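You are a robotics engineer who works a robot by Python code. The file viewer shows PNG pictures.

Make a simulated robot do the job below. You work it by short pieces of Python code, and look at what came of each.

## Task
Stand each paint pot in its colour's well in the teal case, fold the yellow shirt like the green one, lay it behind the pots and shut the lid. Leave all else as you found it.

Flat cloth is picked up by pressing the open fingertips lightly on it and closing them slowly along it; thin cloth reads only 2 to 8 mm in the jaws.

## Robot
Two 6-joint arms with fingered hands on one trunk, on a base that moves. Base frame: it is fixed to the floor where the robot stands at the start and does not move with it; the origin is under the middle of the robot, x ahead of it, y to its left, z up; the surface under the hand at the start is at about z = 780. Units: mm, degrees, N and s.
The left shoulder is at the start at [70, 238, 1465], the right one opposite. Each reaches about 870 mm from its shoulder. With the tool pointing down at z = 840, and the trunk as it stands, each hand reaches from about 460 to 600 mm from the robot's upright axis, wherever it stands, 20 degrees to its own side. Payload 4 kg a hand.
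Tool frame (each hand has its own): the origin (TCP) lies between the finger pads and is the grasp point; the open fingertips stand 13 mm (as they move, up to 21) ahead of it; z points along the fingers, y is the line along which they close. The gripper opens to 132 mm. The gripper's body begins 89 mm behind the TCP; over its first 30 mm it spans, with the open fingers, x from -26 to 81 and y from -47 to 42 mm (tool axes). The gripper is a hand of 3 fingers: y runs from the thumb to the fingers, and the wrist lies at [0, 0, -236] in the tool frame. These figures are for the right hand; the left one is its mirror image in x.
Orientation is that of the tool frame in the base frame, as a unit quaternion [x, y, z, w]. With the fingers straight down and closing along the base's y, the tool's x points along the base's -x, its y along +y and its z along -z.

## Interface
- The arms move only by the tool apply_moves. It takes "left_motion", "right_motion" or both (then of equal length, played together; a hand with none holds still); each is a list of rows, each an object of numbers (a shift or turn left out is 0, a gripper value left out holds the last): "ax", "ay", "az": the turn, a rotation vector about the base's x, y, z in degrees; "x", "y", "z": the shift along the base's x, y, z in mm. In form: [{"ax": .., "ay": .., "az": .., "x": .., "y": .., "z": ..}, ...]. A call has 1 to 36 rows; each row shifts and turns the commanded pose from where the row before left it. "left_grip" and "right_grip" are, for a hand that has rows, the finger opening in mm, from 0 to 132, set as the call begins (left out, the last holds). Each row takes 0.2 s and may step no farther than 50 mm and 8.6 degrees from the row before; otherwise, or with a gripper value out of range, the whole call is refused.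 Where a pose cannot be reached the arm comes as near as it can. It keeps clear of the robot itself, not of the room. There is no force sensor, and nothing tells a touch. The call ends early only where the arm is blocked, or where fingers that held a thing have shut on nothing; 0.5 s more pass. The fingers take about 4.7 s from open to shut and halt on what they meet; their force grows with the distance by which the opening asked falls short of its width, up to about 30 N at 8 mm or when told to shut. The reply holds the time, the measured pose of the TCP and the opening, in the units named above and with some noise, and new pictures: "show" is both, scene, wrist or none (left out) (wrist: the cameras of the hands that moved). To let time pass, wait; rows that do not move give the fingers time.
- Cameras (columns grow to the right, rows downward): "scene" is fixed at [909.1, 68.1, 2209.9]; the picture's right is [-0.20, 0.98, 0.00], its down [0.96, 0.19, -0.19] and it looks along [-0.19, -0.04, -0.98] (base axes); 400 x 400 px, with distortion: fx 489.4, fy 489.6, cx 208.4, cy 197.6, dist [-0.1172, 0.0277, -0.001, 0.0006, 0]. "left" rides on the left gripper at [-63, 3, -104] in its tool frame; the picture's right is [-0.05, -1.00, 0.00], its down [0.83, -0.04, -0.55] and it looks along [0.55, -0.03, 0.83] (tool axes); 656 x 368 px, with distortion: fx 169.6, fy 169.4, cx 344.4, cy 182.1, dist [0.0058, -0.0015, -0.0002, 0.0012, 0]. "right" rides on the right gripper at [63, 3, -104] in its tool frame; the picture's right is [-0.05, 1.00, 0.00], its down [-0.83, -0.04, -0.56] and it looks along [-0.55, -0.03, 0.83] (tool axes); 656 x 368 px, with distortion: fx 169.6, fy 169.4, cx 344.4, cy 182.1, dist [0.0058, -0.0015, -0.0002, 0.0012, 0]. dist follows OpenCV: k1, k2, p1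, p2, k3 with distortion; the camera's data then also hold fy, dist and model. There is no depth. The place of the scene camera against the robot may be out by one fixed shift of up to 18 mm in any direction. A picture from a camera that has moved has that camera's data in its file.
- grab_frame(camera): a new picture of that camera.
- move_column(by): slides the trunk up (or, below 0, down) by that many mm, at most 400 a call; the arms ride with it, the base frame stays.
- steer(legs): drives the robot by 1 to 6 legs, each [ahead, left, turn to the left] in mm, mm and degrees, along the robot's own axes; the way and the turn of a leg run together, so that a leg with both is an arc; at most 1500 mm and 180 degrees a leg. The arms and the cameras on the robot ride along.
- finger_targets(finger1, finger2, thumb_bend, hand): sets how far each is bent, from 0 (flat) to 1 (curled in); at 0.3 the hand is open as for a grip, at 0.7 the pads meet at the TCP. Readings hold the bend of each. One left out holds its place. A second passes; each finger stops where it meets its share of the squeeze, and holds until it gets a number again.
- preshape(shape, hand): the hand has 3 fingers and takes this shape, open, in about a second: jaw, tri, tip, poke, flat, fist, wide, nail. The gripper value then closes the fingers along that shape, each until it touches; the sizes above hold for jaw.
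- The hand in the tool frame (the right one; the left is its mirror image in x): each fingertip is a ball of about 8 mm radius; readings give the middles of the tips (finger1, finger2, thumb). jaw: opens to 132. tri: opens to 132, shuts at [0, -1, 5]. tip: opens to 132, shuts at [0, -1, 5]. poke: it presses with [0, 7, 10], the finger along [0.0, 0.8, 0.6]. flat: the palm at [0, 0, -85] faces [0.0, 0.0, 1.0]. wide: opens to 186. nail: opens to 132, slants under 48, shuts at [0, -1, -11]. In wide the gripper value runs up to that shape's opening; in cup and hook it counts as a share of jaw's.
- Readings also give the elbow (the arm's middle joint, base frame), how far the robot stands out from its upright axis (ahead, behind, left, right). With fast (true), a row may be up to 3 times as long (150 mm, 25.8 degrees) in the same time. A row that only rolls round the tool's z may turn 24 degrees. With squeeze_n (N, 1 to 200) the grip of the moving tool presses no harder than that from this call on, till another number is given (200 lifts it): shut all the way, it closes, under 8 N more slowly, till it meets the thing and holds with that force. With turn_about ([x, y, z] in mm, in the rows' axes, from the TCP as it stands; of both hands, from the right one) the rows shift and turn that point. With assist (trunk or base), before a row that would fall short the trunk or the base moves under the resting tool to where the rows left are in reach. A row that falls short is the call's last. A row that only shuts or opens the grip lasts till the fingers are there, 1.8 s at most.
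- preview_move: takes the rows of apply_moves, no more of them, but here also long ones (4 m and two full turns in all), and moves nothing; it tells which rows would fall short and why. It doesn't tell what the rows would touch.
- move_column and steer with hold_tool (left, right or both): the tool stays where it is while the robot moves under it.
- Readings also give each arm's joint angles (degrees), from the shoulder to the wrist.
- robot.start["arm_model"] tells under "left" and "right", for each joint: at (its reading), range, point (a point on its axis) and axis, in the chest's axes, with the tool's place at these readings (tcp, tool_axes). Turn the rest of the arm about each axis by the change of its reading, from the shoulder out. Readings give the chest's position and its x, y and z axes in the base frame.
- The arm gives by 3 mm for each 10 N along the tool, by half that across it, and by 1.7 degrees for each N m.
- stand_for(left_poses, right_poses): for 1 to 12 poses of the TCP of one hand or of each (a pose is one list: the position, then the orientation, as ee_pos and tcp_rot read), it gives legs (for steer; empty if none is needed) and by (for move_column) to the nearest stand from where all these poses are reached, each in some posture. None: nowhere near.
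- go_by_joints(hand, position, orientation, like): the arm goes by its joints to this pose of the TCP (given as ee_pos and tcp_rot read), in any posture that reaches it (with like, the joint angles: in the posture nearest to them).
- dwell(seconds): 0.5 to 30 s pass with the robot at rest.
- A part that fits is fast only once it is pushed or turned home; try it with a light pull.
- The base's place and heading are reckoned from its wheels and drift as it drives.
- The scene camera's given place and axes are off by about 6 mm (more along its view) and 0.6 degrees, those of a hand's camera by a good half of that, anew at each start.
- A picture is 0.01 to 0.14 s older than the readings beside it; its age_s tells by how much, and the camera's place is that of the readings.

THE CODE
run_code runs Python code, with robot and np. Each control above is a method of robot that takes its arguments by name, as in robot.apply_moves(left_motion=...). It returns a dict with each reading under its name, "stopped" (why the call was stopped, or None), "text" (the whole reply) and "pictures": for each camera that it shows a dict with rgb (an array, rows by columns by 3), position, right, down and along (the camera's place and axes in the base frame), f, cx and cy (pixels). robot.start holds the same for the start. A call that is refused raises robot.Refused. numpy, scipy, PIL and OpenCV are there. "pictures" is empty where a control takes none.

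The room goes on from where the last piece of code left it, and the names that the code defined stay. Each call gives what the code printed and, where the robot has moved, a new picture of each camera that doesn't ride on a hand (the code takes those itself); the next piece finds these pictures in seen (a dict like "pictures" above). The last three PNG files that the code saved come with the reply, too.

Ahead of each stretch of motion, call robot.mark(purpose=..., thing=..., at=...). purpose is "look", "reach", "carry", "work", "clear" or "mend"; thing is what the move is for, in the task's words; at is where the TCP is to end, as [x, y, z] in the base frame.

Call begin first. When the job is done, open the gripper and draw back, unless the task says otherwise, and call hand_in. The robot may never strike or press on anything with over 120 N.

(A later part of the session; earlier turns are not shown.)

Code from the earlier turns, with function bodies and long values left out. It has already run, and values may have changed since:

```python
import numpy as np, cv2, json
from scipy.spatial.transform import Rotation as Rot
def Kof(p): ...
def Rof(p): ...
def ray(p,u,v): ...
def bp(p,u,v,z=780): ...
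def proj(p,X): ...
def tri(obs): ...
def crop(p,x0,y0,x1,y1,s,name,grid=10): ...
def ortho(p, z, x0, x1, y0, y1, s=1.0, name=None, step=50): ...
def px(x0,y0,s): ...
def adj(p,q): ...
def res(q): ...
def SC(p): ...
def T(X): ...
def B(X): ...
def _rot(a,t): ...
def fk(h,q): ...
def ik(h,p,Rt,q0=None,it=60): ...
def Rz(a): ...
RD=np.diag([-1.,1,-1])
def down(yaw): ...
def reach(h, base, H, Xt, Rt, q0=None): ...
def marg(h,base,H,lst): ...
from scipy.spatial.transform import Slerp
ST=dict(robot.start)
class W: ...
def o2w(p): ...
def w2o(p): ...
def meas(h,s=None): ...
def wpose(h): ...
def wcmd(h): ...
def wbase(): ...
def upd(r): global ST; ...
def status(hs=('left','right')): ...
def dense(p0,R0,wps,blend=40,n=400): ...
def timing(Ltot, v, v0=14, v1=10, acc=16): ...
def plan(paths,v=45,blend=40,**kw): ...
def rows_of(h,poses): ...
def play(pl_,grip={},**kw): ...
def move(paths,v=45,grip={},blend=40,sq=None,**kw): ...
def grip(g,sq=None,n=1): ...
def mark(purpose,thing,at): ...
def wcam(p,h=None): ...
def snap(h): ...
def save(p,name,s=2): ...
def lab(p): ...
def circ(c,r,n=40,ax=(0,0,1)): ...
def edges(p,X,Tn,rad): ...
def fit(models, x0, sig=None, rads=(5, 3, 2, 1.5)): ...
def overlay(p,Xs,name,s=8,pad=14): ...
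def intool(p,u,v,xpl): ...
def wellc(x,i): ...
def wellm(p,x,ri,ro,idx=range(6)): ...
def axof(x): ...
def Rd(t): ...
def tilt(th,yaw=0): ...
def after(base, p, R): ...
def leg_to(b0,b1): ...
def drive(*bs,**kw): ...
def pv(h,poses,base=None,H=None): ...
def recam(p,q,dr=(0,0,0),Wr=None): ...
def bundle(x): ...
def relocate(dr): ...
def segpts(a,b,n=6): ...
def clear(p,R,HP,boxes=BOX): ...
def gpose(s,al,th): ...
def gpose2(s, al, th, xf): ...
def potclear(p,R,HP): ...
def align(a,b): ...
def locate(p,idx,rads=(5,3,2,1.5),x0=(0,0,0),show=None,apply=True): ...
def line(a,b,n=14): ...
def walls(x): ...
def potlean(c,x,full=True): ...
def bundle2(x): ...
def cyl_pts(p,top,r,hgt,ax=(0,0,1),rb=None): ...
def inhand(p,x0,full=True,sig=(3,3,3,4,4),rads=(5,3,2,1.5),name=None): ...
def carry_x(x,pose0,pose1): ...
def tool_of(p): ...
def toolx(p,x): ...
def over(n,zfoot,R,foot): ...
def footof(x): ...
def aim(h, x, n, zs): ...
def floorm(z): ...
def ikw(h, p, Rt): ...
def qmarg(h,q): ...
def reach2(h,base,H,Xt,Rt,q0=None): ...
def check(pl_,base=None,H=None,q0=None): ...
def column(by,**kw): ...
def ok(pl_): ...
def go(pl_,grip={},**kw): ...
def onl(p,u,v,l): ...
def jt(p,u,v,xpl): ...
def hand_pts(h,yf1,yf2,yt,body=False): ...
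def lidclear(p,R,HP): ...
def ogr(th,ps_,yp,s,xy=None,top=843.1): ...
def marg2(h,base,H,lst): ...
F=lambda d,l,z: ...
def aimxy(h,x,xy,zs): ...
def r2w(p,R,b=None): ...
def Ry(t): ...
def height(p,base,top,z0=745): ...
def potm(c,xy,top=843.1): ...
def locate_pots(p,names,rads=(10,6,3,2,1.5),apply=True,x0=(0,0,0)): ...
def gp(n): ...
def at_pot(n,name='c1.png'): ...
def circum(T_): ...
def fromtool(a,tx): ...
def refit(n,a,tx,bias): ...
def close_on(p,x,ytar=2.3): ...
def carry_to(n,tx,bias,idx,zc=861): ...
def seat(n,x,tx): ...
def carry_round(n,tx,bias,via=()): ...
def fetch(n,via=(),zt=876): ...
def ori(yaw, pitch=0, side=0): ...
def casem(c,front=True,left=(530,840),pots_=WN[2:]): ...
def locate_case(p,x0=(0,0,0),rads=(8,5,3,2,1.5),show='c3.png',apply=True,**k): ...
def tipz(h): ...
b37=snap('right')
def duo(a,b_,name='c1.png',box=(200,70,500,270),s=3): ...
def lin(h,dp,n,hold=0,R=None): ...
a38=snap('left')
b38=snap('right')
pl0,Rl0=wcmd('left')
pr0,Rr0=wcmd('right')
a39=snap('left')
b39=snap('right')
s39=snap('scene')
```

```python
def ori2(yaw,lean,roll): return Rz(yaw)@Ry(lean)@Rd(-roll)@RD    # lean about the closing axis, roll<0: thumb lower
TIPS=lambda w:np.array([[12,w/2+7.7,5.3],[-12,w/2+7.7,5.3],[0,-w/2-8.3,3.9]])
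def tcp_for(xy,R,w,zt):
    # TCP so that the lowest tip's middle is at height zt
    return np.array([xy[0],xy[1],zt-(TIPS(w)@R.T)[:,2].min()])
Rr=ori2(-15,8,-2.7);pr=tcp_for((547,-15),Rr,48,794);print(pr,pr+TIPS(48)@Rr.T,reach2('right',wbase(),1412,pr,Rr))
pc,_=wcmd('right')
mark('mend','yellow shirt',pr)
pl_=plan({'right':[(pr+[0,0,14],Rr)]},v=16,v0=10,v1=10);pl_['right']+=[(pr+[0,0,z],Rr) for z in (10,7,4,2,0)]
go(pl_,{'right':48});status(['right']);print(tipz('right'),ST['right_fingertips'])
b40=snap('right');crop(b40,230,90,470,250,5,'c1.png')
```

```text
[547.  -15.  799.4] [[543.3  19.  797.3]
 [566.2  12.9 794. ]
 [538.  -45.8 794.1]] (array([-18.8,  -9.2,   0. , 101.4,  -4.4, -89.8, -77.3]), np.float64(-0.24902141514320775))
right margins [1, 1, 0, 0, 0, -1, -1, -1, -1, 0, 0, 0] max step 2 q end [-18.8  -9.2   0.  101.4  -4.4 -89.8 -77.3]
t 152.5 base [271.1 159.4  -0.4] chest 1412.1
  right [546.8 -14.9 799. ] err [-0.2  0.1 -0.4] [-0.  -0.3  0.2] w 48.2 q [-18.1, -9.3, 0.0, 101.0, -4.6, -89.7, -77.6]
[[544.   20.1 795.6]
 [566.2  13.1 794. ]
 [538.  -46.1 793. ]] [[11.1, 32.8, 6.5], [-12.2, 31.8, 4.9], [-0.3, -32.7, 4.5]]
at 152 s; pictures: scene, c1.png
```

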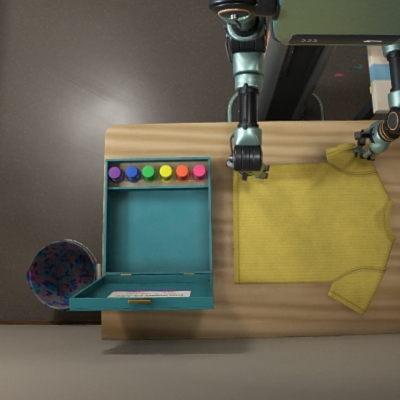

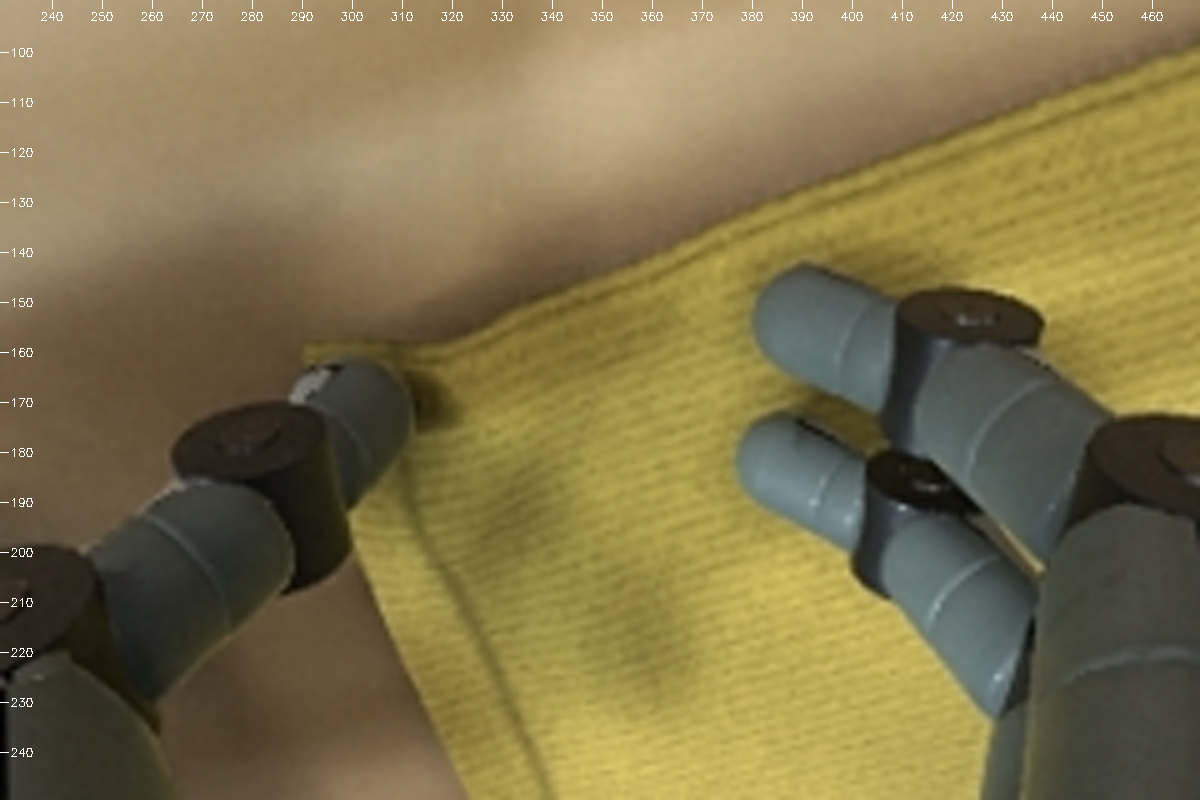

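```python
go({'right':lin('right',(0,0,-2.2),1)});status(['right']);print(tipz('right'))
Rr2=ori2(-15,7,-5)
go({'right':lin('right',(0,0,-0.3),9,2,Rr2)},{'right':0});status(['right']);print(tipz('right'),ST['right_fingertips'])
b41=snap('right');crop(b41,230,90,470,250,5,'c1.png')
```

```text
right margins [0] max step 0 q end [-18.7  -9.2   0.  100.9  -4.4 -89.4 -77.3]
t 152.8 base [271.1 159.4  -0.4] chest 1412.2
  right [546.5 -14.9 797.3] err [-0.5  0.1  0.1] [-0.  -0.3  0.3] w 48.4 q [-18.1, -9.3, 0.0, 100.7, -4.6, -89.3, -77.6]
[[543.6  20.  793.9]
 [565.8  13.1 792.3]
 [537.7 -46.2 791.2]]
right margins [0, 0, 0, 0, 1, 1, 1, 1, 1, 1, 1] max step 0 q end [-19.8  -7.7   0.  101.8  -0.9 -87.8 -77.3]
t 155.5 base [271.1 159.4  -0.4] chest 1412.2
  right [546.8 -14.4 798.5] err [-0.2  0.6  1.6] [ 0.  -0.2  0.3] w 0.0 q [-19.0, -7.7, 0.0, 101.8, -0.9, -88.2, -77.6]
[[536.2  -5.1 794.2]
 [559.5  -8.9 791.6]
 [543.6 -22.4 792.8]] [[12.0, 5.8, 6.3], [-11.6, 8.0, 6.3], [0.4, -9.1, 5.0]]
at 155 s; pictures: scene, c1.png
```

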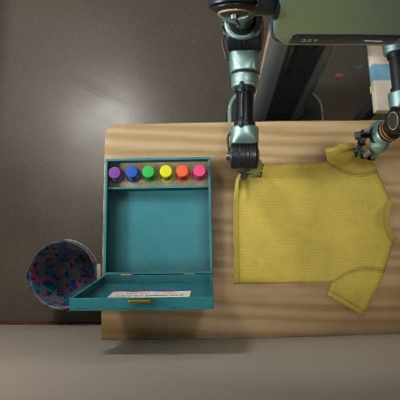

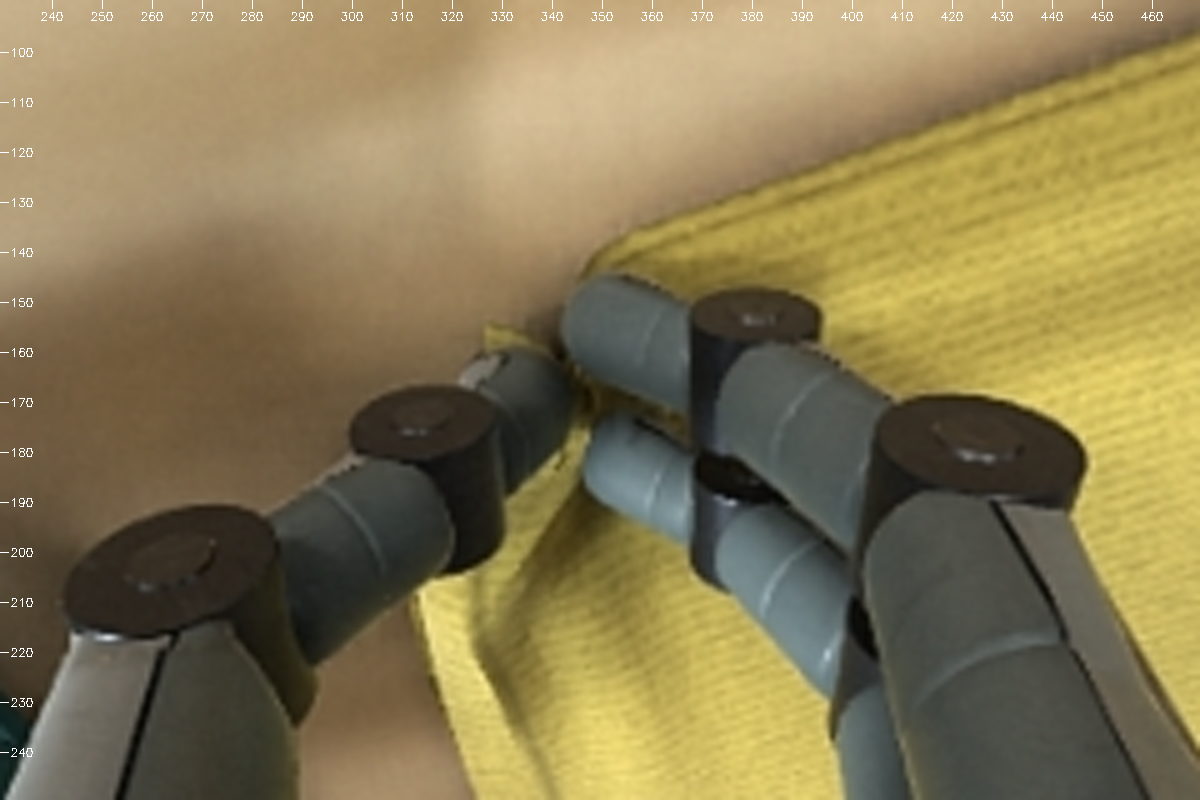

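```python
def arc(h,end,hpk,Rend,f0,f1,n,Rmid=None,start=None):
    p0,R0=start or wcmd(h);end=np.array(end,float);out=[]
    sl=Slerp([0,1],Rot.from_matrix([R0,Rend])) if Rmid is None else Slerp([0,.5,1],Rot.from_matrix([R0,Rmid,Rend]))
    for t in np.linspace(f0,f1,n+1)[1:]:
        s=(1-np.cos(np.pi*t))/2*.7+.3*t;p=p0+(end-p0)*s;p[2]+=hpk*np.sin(np.pi*t);out.append((p,sl(t).as_matrix()))
    return out
mark('work','yellow shirt',(648,-15,814))
pl_=plan({'right':[((558,-15,826),ori(-13,10,-9)),((596,-15,843),ori(-8,19,-12))],'left':[((540,320,876),ori(-90,0,12)),((600,319,896),ori(-90,5,12))]},v=20,blend=40,v0=8,v1=8,acc=8)
go(pl_);status();print(ST['left_fingertips'],ST['right_fingertips'])
a42=snap('left');b42=snap('right');save(a42,'c1.png');save(b42,'c2.png')
s42=snap('scene');ortho(s42,783,380,1060,-140,480,1.3,'c3.png')
```

```text
right margins [2, 2, 3, 4, 5, 5, 6, 6] max step 4 q end [  -2.6   -2.9    0.    92.5    9.6 -108.7  -78.5]
left margins [2, 1, 1, 1, 1, 2, 2, 2] max step 4 q end [ -12.3   -6.8    0.   113.3    5.5 -106.1    1.1]
t 157.6 base [271.1 159.4  -0.4] chest 1412.1
  left [600.2 319.  895.8] err [ 0.2  0.  -0.2] [ 0.  -0.1 -0.2] w 0.0 q [-11.6, -6.8, 0.0, 113.0, 5.5, -106.2, 1.1]
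  right [595.8 -14.9 842.3] err [-0.2  0.1 -0.7] [0.1 0.1 0.1] w 0.0 q [-1.8, -2.8, 0.0, 91.7, 9.8, -108.7, -78.6]
[[-12.3, 3.2, 6.2], [12.0, 4.5, 4.1], [-0.1, -5.8, 4.3]] [[12.3, -2.7, 2.1], [-11.4, 7.3, 5.7], [0.0, -4.6, 4.2]]
at 158 s; pictures: scene, c1.png, c2.png, c3.png
```

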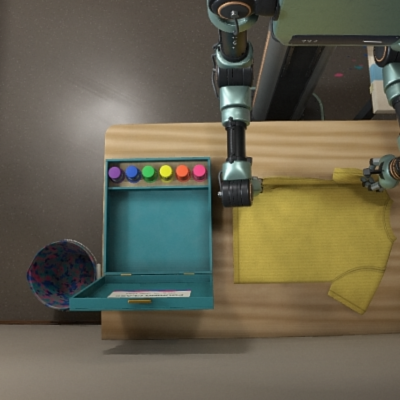

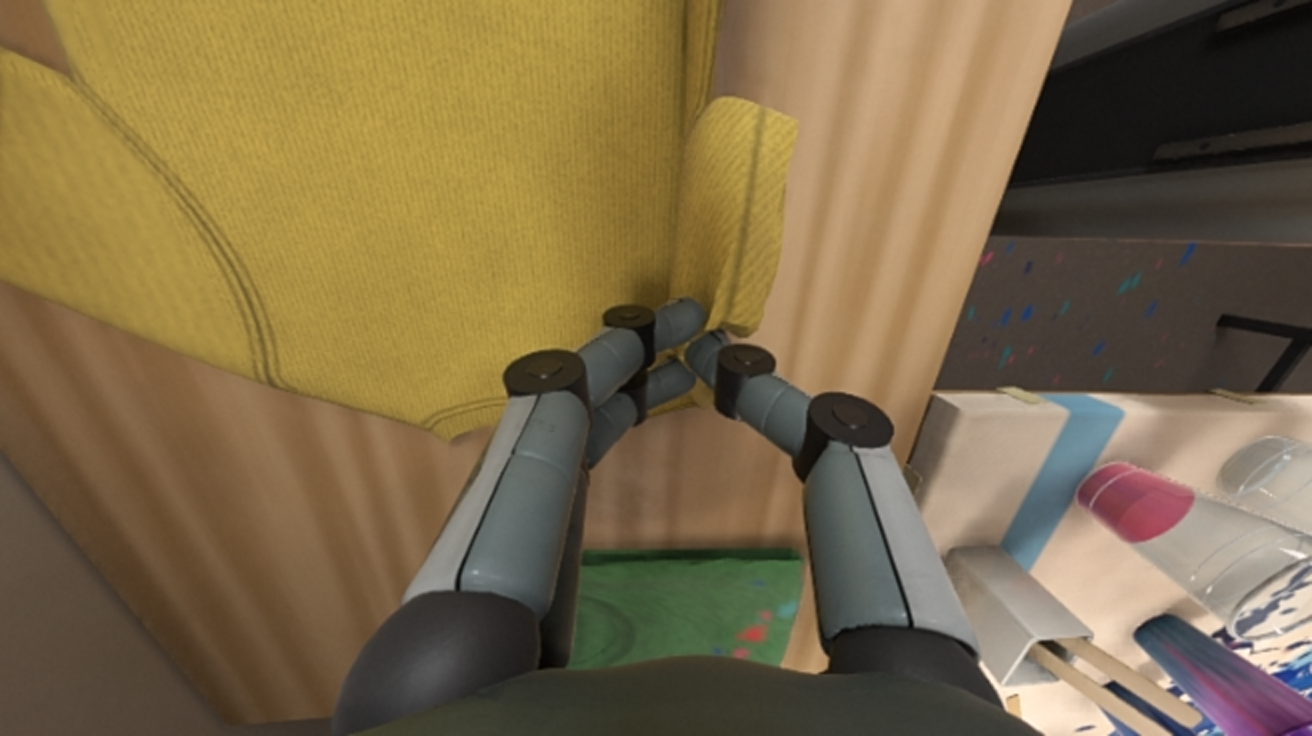

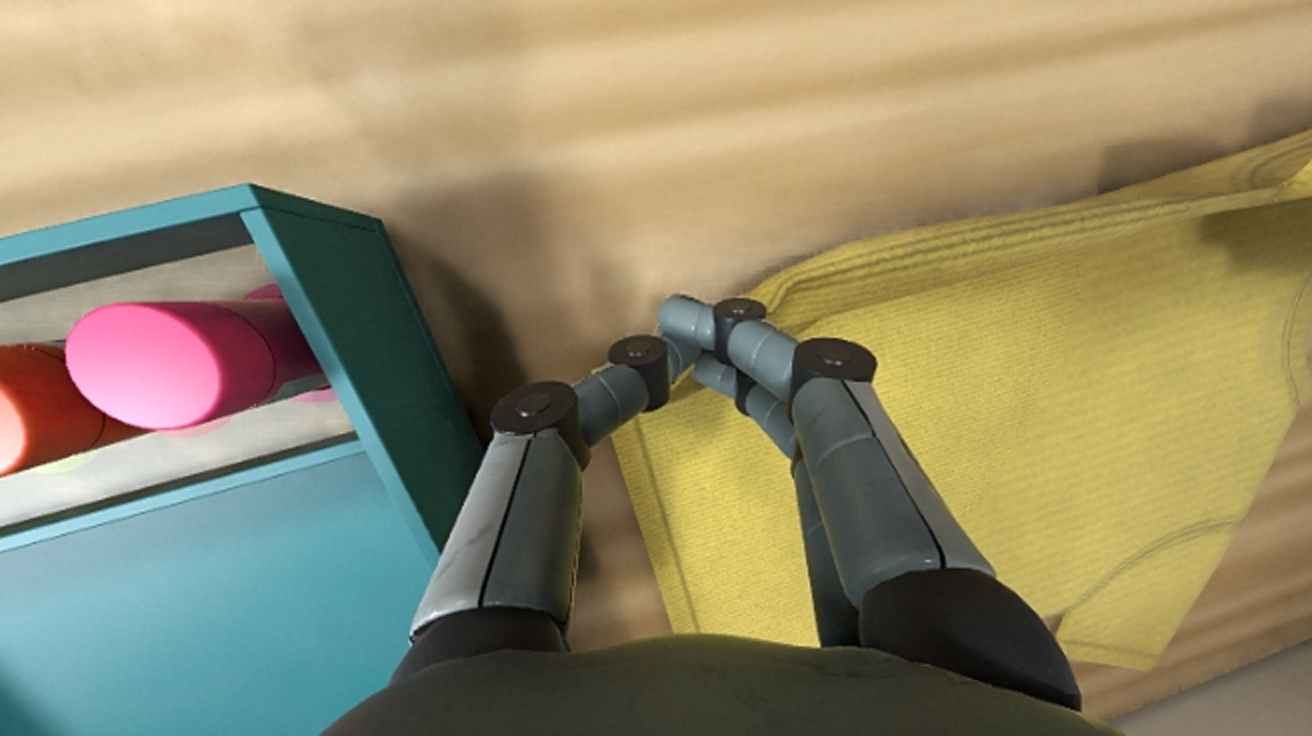

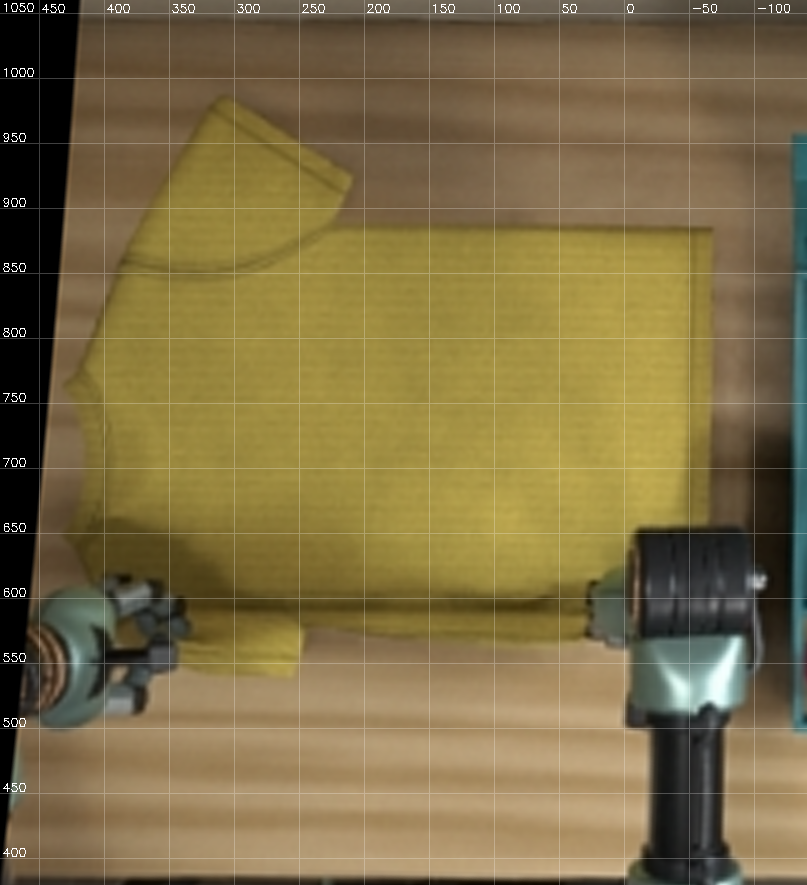

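```python
pl_=plan({'right':[((634,-16,836),ori(-4,29,-10)),((655,-17,814),ori(0,37,-6))],'left':[((680,318,872),ori(-90,16,10)),((722,317,814),ori(-90,24,6))]},v=22,blend=40,v0=10,v1=8,acc=8)
go(pl_);status();print(ST['left_fingertips'],ST['right_fingertips'])
a43=snap('left');b43=snap('right');save(a43,'c1.png');save(b43,'c2.png')
s43=snap('scene');ortho(s43,786,380,1060,-140,480,1.3,'c3.png')
```

```text
right margins [6, 5, 4, 3, 4, 5, 5, 5, 5] max step 7 q end [  27.1   -4.     0.    41.7    4.1 -105.7  -85.6]
left margins [2, 3, 3, 4, 4, 4, 4, 4, 4] max step 11 q end [ 29.3  -5.2   0.   43.4   3.1 -96.5   4.9]
t 161.0 base [271.1 159.4  -0.4] chest 1412.1
  left [721.7 317.1 813.8] err [-0.3  0.1 -0.2] [-0.2  0.1  0.3] w 0.0 q [29.6, -5.0, 0.0, 43.6, 3.5, -96.6, 5.1]
  right [655.  -16.9 812.8] err [-0.   0.1 -1.2] [-0.  -0.3 -0.1] w 0.0 q [27.5, -4.0, 0.0, 41.7, 4.1, -105.4, -85.6]
[[-12.3, 3.2, 6.2], [11.9, 6.2, 3.8], [-0.1, -5.8, 4.3]] [[12.3, -2.7, 2.1], [-11.4, 7.3, 5.7], [0.0, -4.6, 4.2]]
at 161 s; pictures: scene, c1.png, c2.png, c3.png
```

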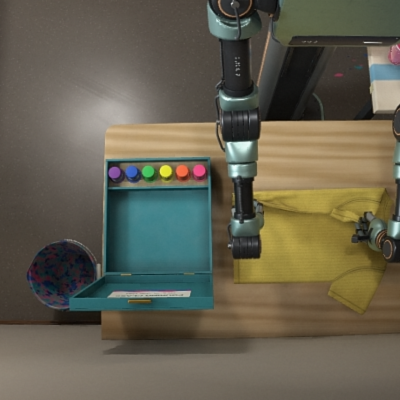

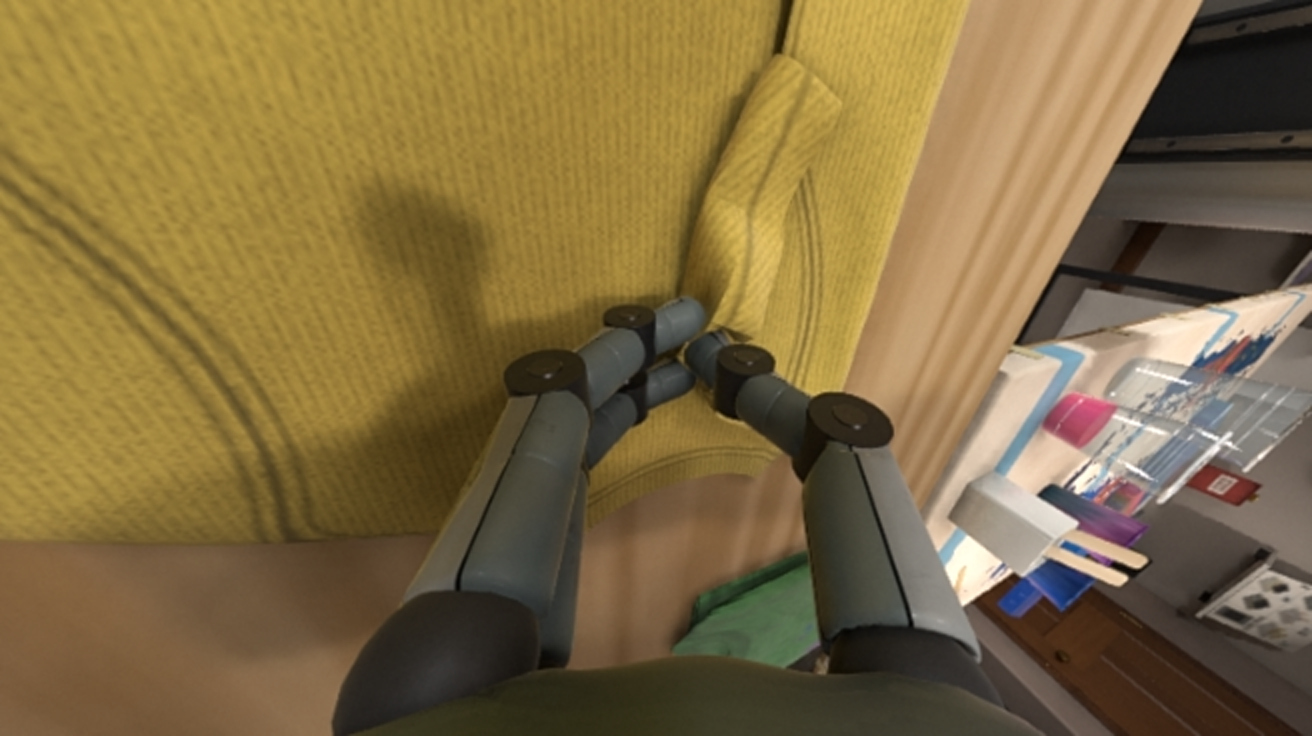

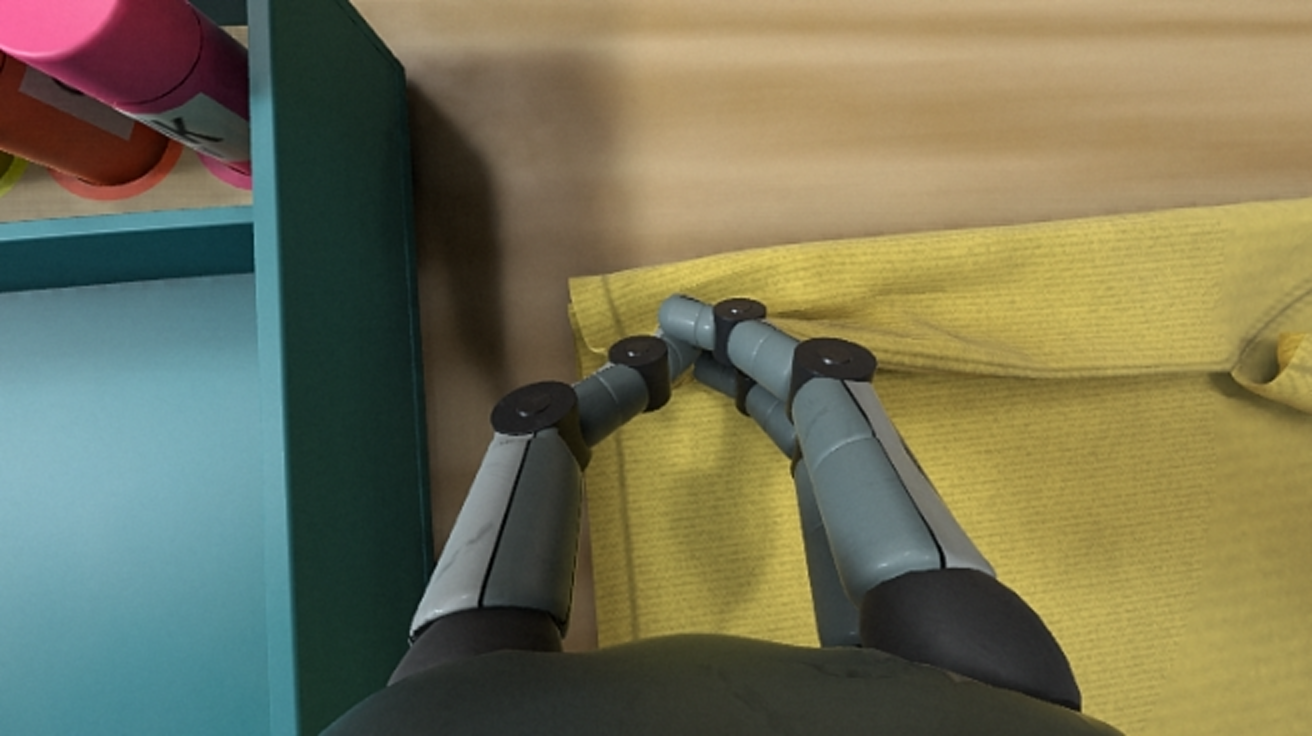

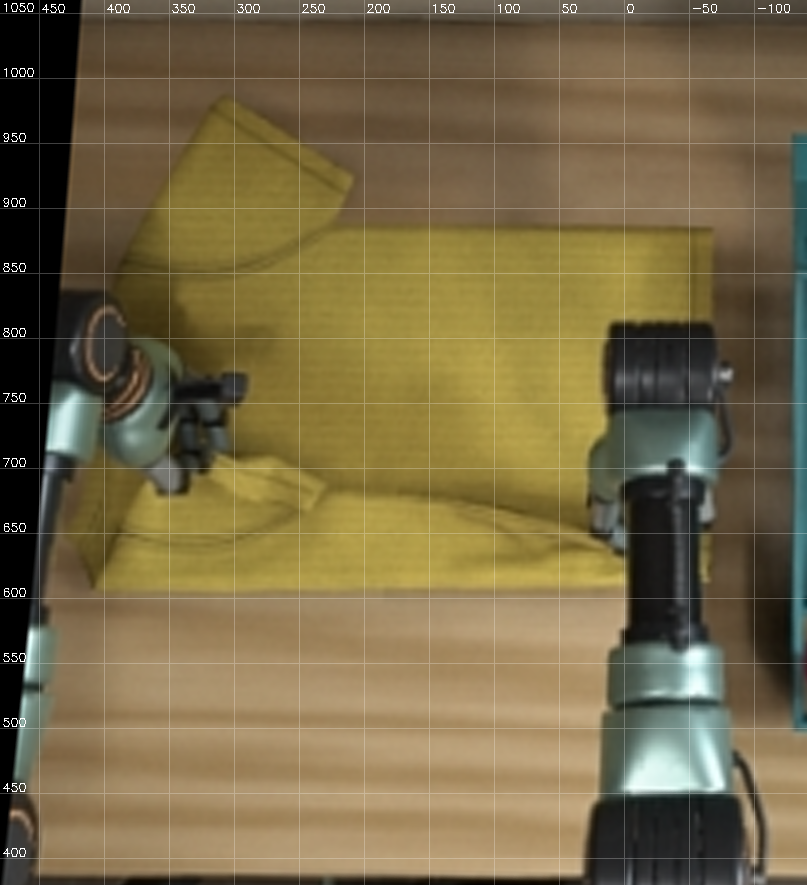

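```python
mark('clear','yellow shirt',(715,-22,870))
l1=lin('left',(10,0,-1),4);r1=lin('right',(4,0,-1),4)
go({'left':l1,'right':r1},{'left':30,'right':30});print(ST['left_width'],ST['right_width'])
a44=snap('left');b44=snap('right');duo(a44,b44,box=(200,20,500,270))
```

```text
left margins [4, 4, 4, 4] max step 1 q end [ 32.7  -5.    0.   37.6   3.4 -94.    4.8]
right margins [5, 5, 5, 5] max step 0 q end [  28.6   -4.     0.    39.2    4.2 -104.6  -85.6]
31.7 30.1
at 163 s; pictures: scene, c1.png
```

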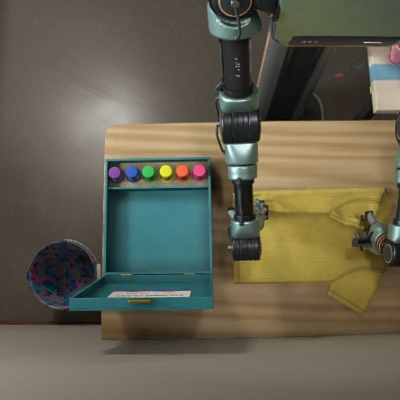

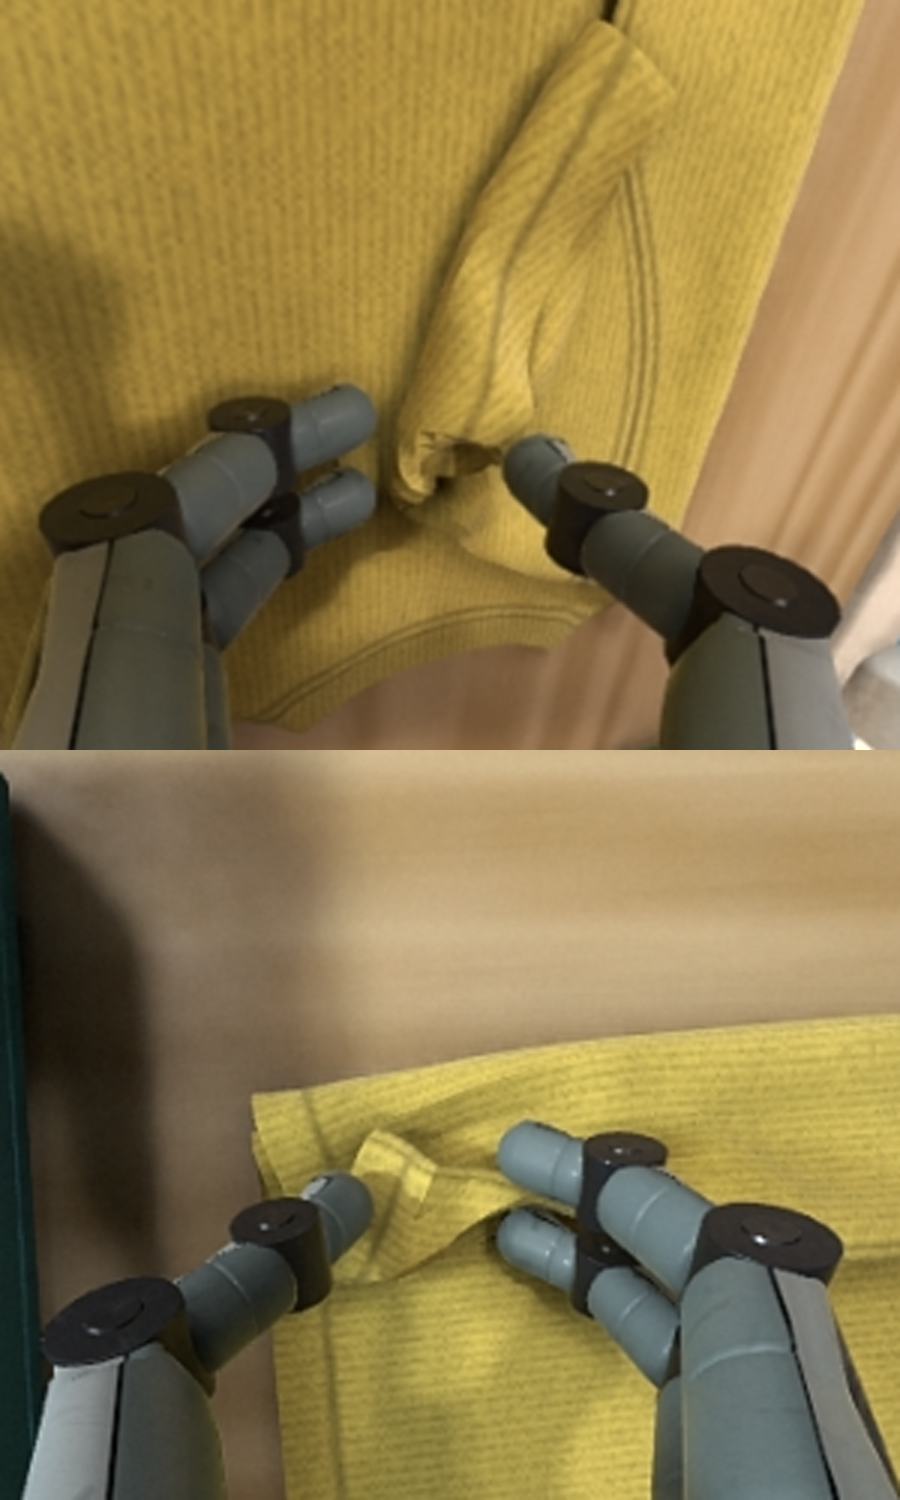

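```python
RL2=ori2(-31,-8,-1.0);RR2=ori2(15,-8,-2.7)
print(-RL2[:,2],-RR2[:,2],(TIPS(40)@RL2.T)[:,2],(TIPS(48)@RR2.T)[:,2])
F2L=[((950.5,288.6,840),RL2),((950.5,288.6,797),RL2),((900,290,880),ori(-31,-10,10)),((808,288,918),ori(-25,-20,14)),((715,288,885),ori(-20,-25,18)),((659,288,820),ori(-20,-30,20))]
F2R=[((868.5,-27,840),RR2),((868.5,-27,797),RR2),((812,-27,843),ori(8,-19,-10)),((755,-27,814),ori(0,-37,-12))]
for b in ((385,135,0),(395,135,0),(395,145,0),(395,125,0)):
    print(b,[round(float(reach2('left',b,1412,*x)[1]),1) for x in F2L],[round(float(reach2('right',b,1412,*x)[1]),1) for x in F2R])
```

```text
[-0.1  0.1  1. ] [-0.1 -0.1  1. ] [-6.4 -3.1 -4.4] [-5.4 -2.1 -5.4]
(385, 135, 0) [0.9, 1.7, 2.6, 1.6, 5.3, 8.1] [0.6, 1.6, 2.1, 3.6]
(395, 135, 0) [0.7, 1.5, 2.4, 1.4, 5.2, 8.1] [0.4, 1.4, 1.9, 3.5]
(395, 145, 0) [-0.5, 0.4, 0.8, -1.4, 2.0, 5.6] [1.9, 2.7, 3.9, 5.6]
(395, 125, 0) [1.8, 2.5, 4.0, 4.1, 8.5, 10.5] [-1.1, 0.0, -0.1, 1.5]
at 163 s; pictures: none, as the robot has not moved
```

```python
bH=(383,135,0)
rL=after(bH,(938,296,855),ori(-31,-10,8));rR=after(bH,(858,-32,850),ori(12,-10,-7))
pl0,_=wcmd('left');pr0,_=wcmd('right')
go(plan({'left':[(pl0+[12,0,35],ori(-85,18,7)),rL],'right':[(pr0+[12,0,30],ori(2,28,-7)),rR]},v=45,blend=25),{'left':42,'right':48})
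mark('reach','yellow shirt',(868,-27,797))
r=drive(bH);status()
a45=snap('left');b45=snap('right');save(a45,'c1.png');save(b45,'c2.png')
s45=snap('scene');ortho(s45,786,380,1060,-140,480,1.3,'c3.png')
```

```text
left margins [4, 4, 4, 5, 5, 5, 5, 5, 4, 4, 4, 3] max step 10 q end [ 18.3  -5.5   0.   70.7   2.6 -79.1  59.3]
right margins [5, 5, 5, 4, 4, 3, 3, 3, 2, 2, 2, 2] max step 9 q end [   3.1   -6.8    0.    89.3    0.2  -82.6 -102.8]
[[112.0, -24.0, 0.41]] 
t 167.9 base [376.2 136.   -0.2] chest 1412.1
  left [937.3 297.1 854.9] err [0. 0. 0.] [0. 0. 0.] w 42.7 q [18.7, -5.4, 0.0, 70.8, 2.9, -79.2, 59.3]
  right [857.  -31.3 849.7] err [0. 0. 0.] [0. 0. 0.] w 47.5 q [3.4, -6.9, 0.0, 89.4, 0.1, -82.7, -103.1]
at 168 s; pictures: scene, c1.png, c2.png, c3.png
```

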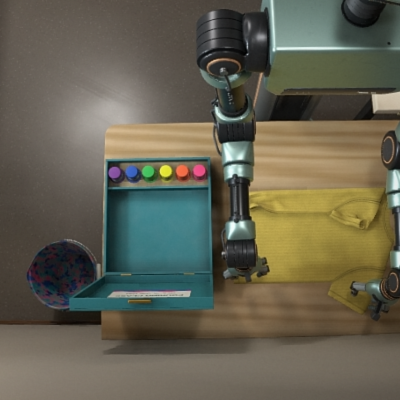

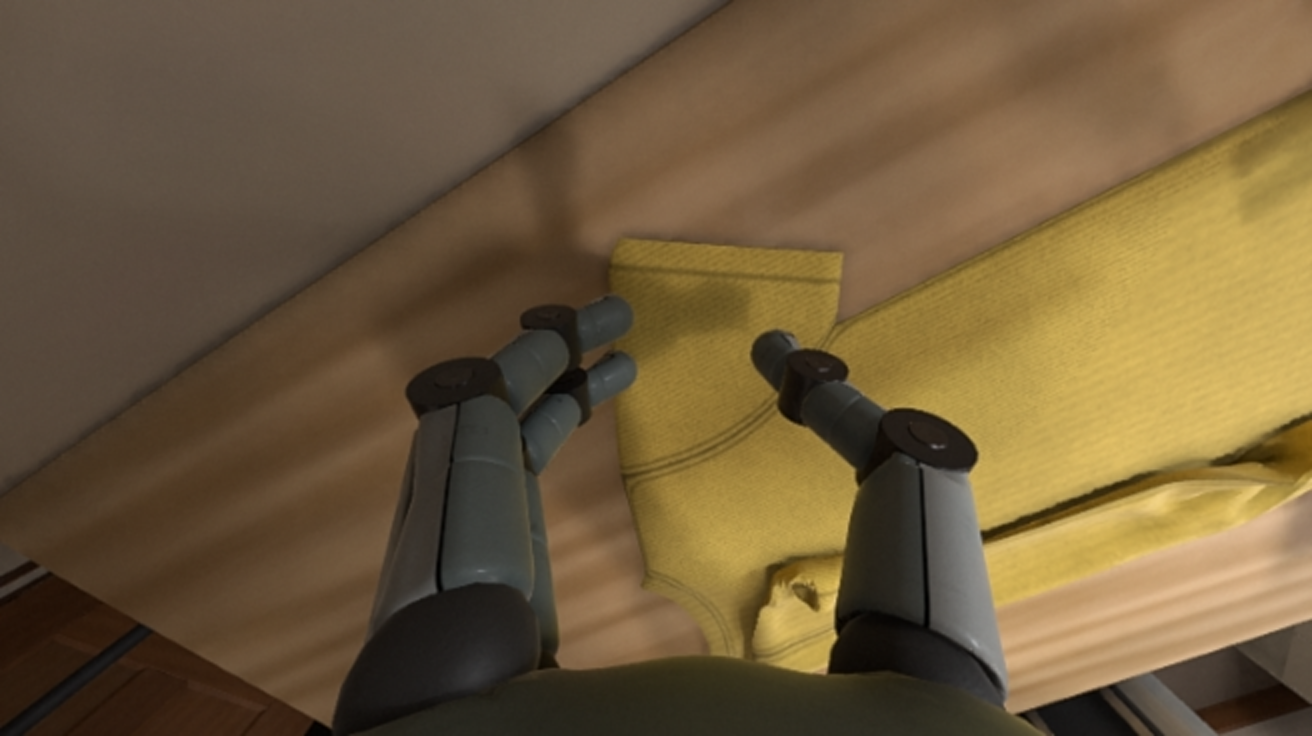

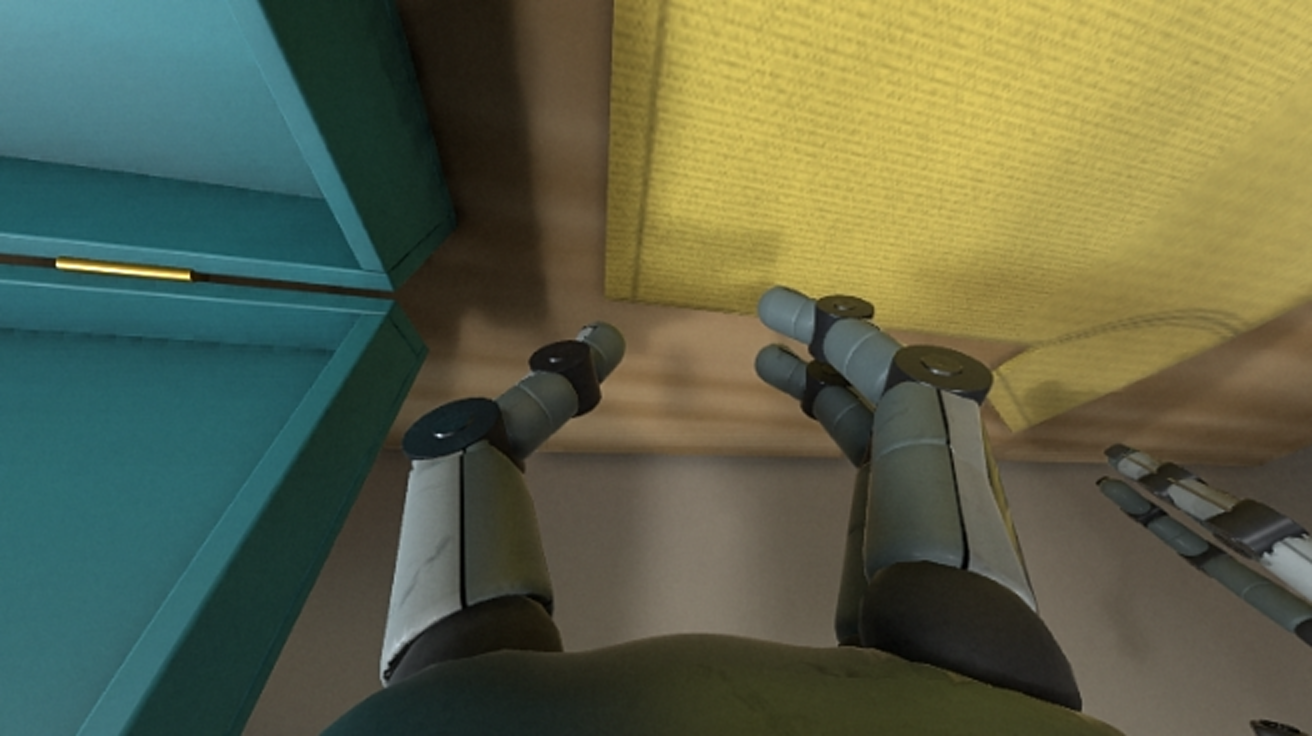

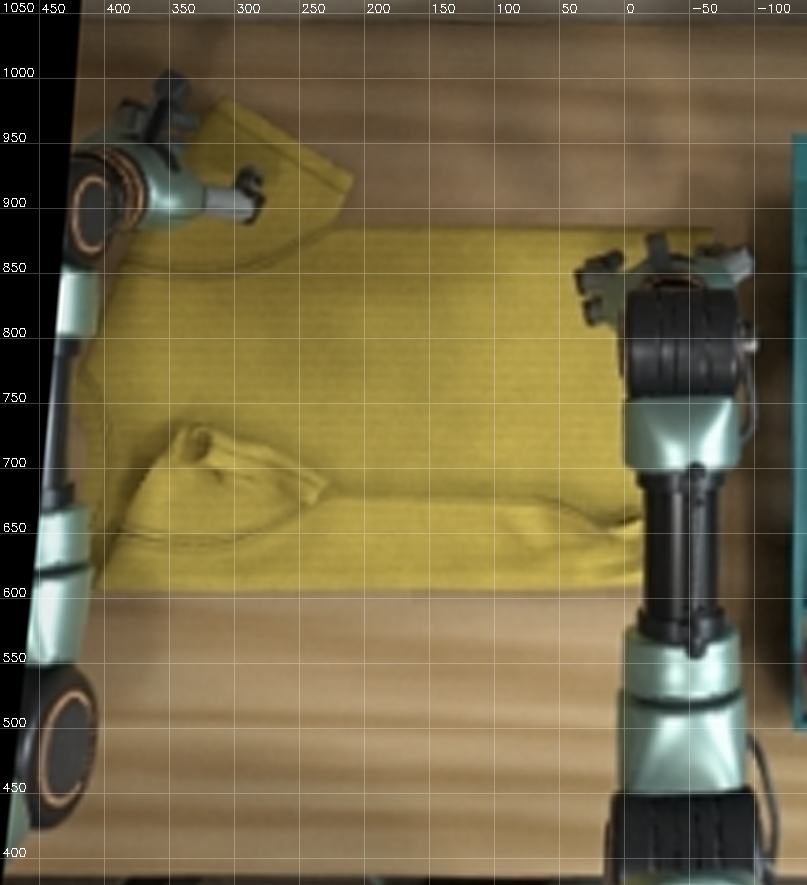

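```python
hc=bp(b45,302.3,149,784);c1_=bp(a45,309,118.5,784);c2_=bp(a45,421.5,126,784)
print('hem corner',hc,'cuff',c1_,c2_,'case corner',bp(b45,194,144,834.6),'shoulder edge',bp(a45,305,135,784),bp(a45,311,238,784))
e_=(c2_-c1_)/np.linalg.norm(c2_-c1_);n_=np.array([e_[1],-e_[0],0]);print(e_,n_)
yawL=np.degrees(np.arctan2(-e_[1],-e_[0]))-90
RL2=ori2(yawL,-8,-2.3);RR2=ori2(15,-8,-2.7)
cL=c1_+38*e_+20*n_;cR=hc+[-18,40,0]
pL=tcp_for(cL,RL2,42,793);pR=tcp_for(cR,RR2,48,793.3);print(yawL,pL,pR,pL+TIPS(42)@RL2.T,pR+TIPS(48)@RR2.T)
pl_=plan({'left':[(pL+[0,0,12],RL2),(pL,RL2)],'right':[(pR+[0,0,12],RR2),(pR,RR2)]},v=22,blend=6,v0=12,v1=3,acc=8)
go(pl_);status();print(tipz('left'),tipz('right'))
a46=snap('left');b46=snap('right');duo(a46,b46)
```

```text
hem corner [881.9 -63.9 784. ] cuff [986.5 308.1 784. ] [923.1 209.1 784. ] case corner [ 852.4 -128.8  834.6] shoulder edge [974.9 320.6 784. ] [860.4 387.4 784. ]
[-0.5 -0.8  0. ] [-0.8  0.5  0. ]
-32.62605501734702 [949.1 286.8 798.8] [863.9 -23.9 798.7] [[955.2 317.3 793. ]
 [975.2 304.5 796.3]
 [934.  261.9 793.8]] [[844.7   4.  793.3]
 [867.7  10.1 796.6]
 [873.  -54.7 793.4]]
left margins [3, 2, 1, 1, 1] max step 7 q end [ 27.8  -7.7   0.   46.1  -5.3 -66.2  62.7]
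right margins [2, 1, 1, 1, 1] max step 5 q end [   9.2   -7.8    0.    72.8   -3.2  -75.2 -104. ]
t 169.8 base [376.  136.   -0.2] chest 1412.1
  left [949.8 286.7 799.2] err [ 0.6 -0.2  0.4] [ 0.  -0.1 -0.3] w 42.7 q [26.9, -8.0, 0.0, 48.2, -5.6, -67.0, 62.3]
  right [864.  -23.6 799. ] err [0.  0.3 0.3] [-0.1  0.1  0.1] w 47.5 q [8.5, -7.9, 0.0, 74.2, -3.3, -75.7, -104.1]
[[975.8 304.5 796.9]
 [955.3 318.  793.6]
 [934.5 261.1 795.2]] [[844.7   4.3 793.1]
 [867.9  10.4 797.3]
 [873.3 -54.7 793.9]]
at 170 s; pictures: scene, c1.png
```

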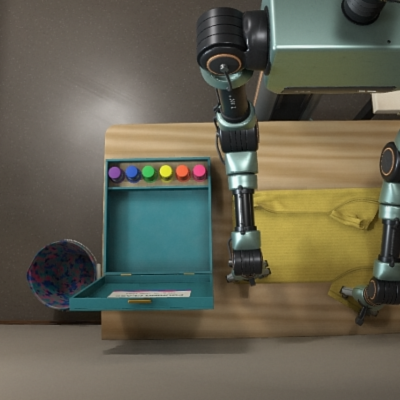

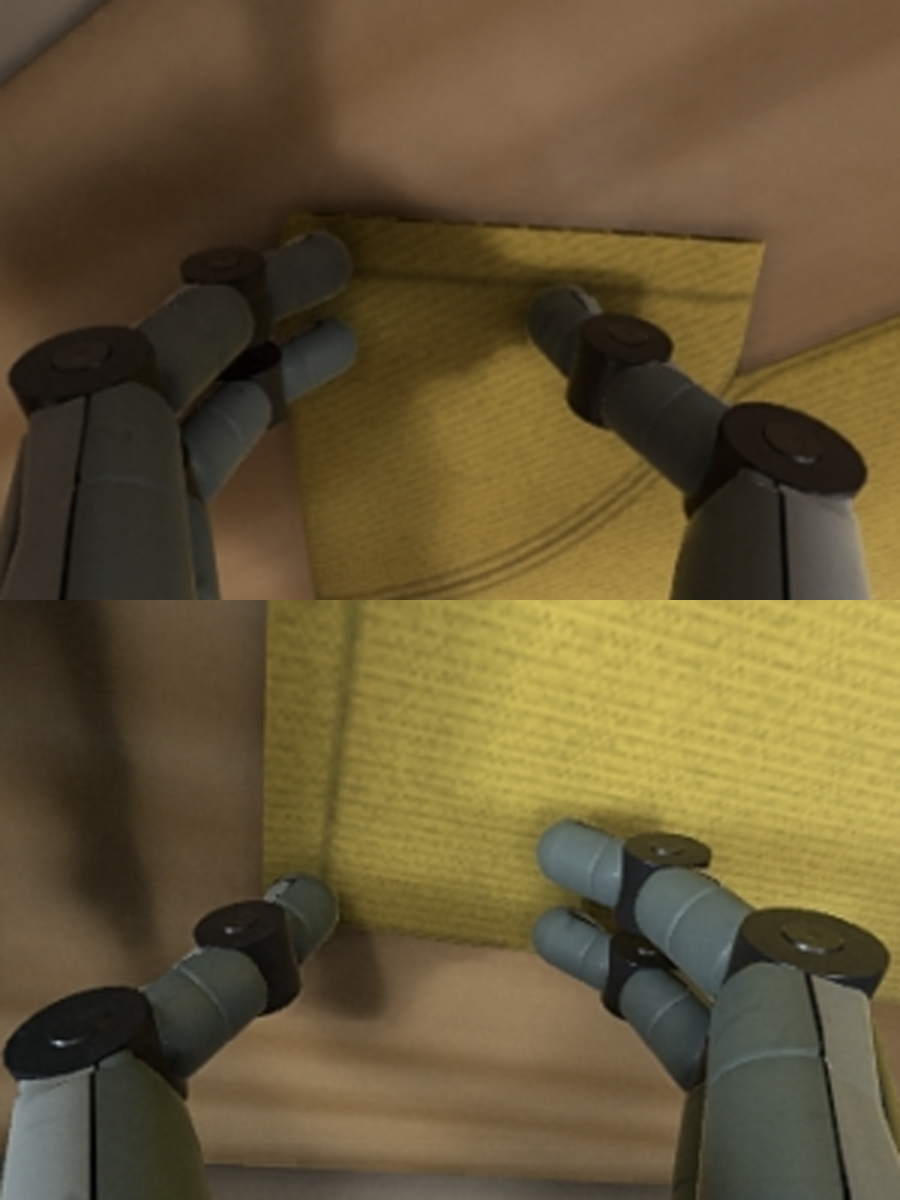

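```python
def zerr(h): return wpose(h)[0][2]-wcmd(h)[0][2]
RL2=ori2(yawL,-8,-3.3)
go({'left':lin('left',(0,0,-3.0),1,0,RL2),'right':lin('right',(0,0,-2.6),1)});status();print(tipz('left'),tipz('right'))
```

```text
left margins [1] max step 2 q end [ 27.7  -8.    0.   45.6  -6.7 -65.1  63.4]
right margins [1] max step 2 q end [   9.4   -7.7    0.    72.1   -3.2  -74.6 -103.9]
t 170.6 base [376.  136.   -0.2] chest 1412.2
  left [950.1 286.8 797.1] err [ 1.  -0.   1.3] [-0.2  0.   0.1] w 42.8 q [27.0, -8.2, 0.0, 47.5, -6.7, -66.1, 63.2]
  right [864.8 -23.8 797. ] err [0.9 0.1 0.9] [-0.1 -0.   0.1] w 47.7 q [8.8, -7.8, 0.0, 73.4, -3.3, -75.1, -104.0]
[[976.  304.9 795.2]
 [955.4 318.3 791.9]
 [935.1 261.2 792.7]] [[845.6   4.1 791. ]
 [868.8  10.2 795.3]
 [874.2 -54.9 791.9]]
at 171 s; pictures: scene
```

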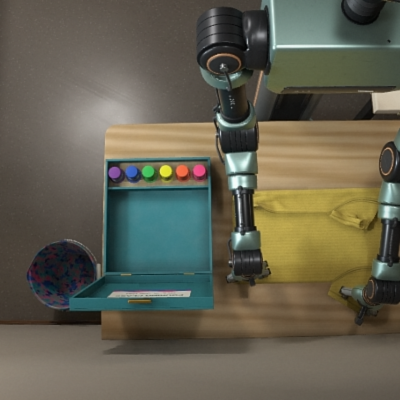

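```python
mark('work','yellow shirt',(755,-27,814))
go({'left':lin('left',(0,1.5,-0.7),9,2,ori2(yawL,-8.5,-4.3)),'right':lin('right',(0,0,-0.7),9,2,ori2(15,-7,-5))},{'left':0,'right':0});status();print(ST['left_fingertips'],ST['right_fingertips'])
a47=snap('left');b47=snap('right');duo(a47,b47,box=(240,90,450,240),s=4)
```

```text
left margins [1, 1, 1, 1, 1, 1, 1, 1, 1, 1, 1] max step 1 q end [ 26.8  -8.2   0.   46.7  -7.6 -64.5  63.8]
right margins [1, 2, 2, 2, 2, 2, 2, 2, 2, 2, 2] max step 1 q end [  10.6   -6.6    0.    70.5    0.1  -75.8 -104.6]
t 173.3 base [376.  136.   -0.2] chest 1412.1
  left [950.9 288.8 797.3] err [1.7 0.4 2.2] [-0.3 -0.1 -0.2] w 0.0 q [26.2, -8.3, 0.0, 48.5, -7.4, -65.5, 63.2]
  right [864.3 -23.  797.1] err [0.4 0.9 1.7] [-0.1  0.1 -0.4] w 0.0 q [10.0, -6.7, 0.0, 72.0, -0.2, -76.5, -104.2]
[[-11.2, 3.1, 4.9], [12.0, 2.5, 5.2], [0.0, -9.8, 4.3]] [[12.5, 9.4, 6.7], [-11.9, 6.2, 7.4], [-0.1, -8.5, 4.3]]
at 174 s; pictures: scene, c1.png
```

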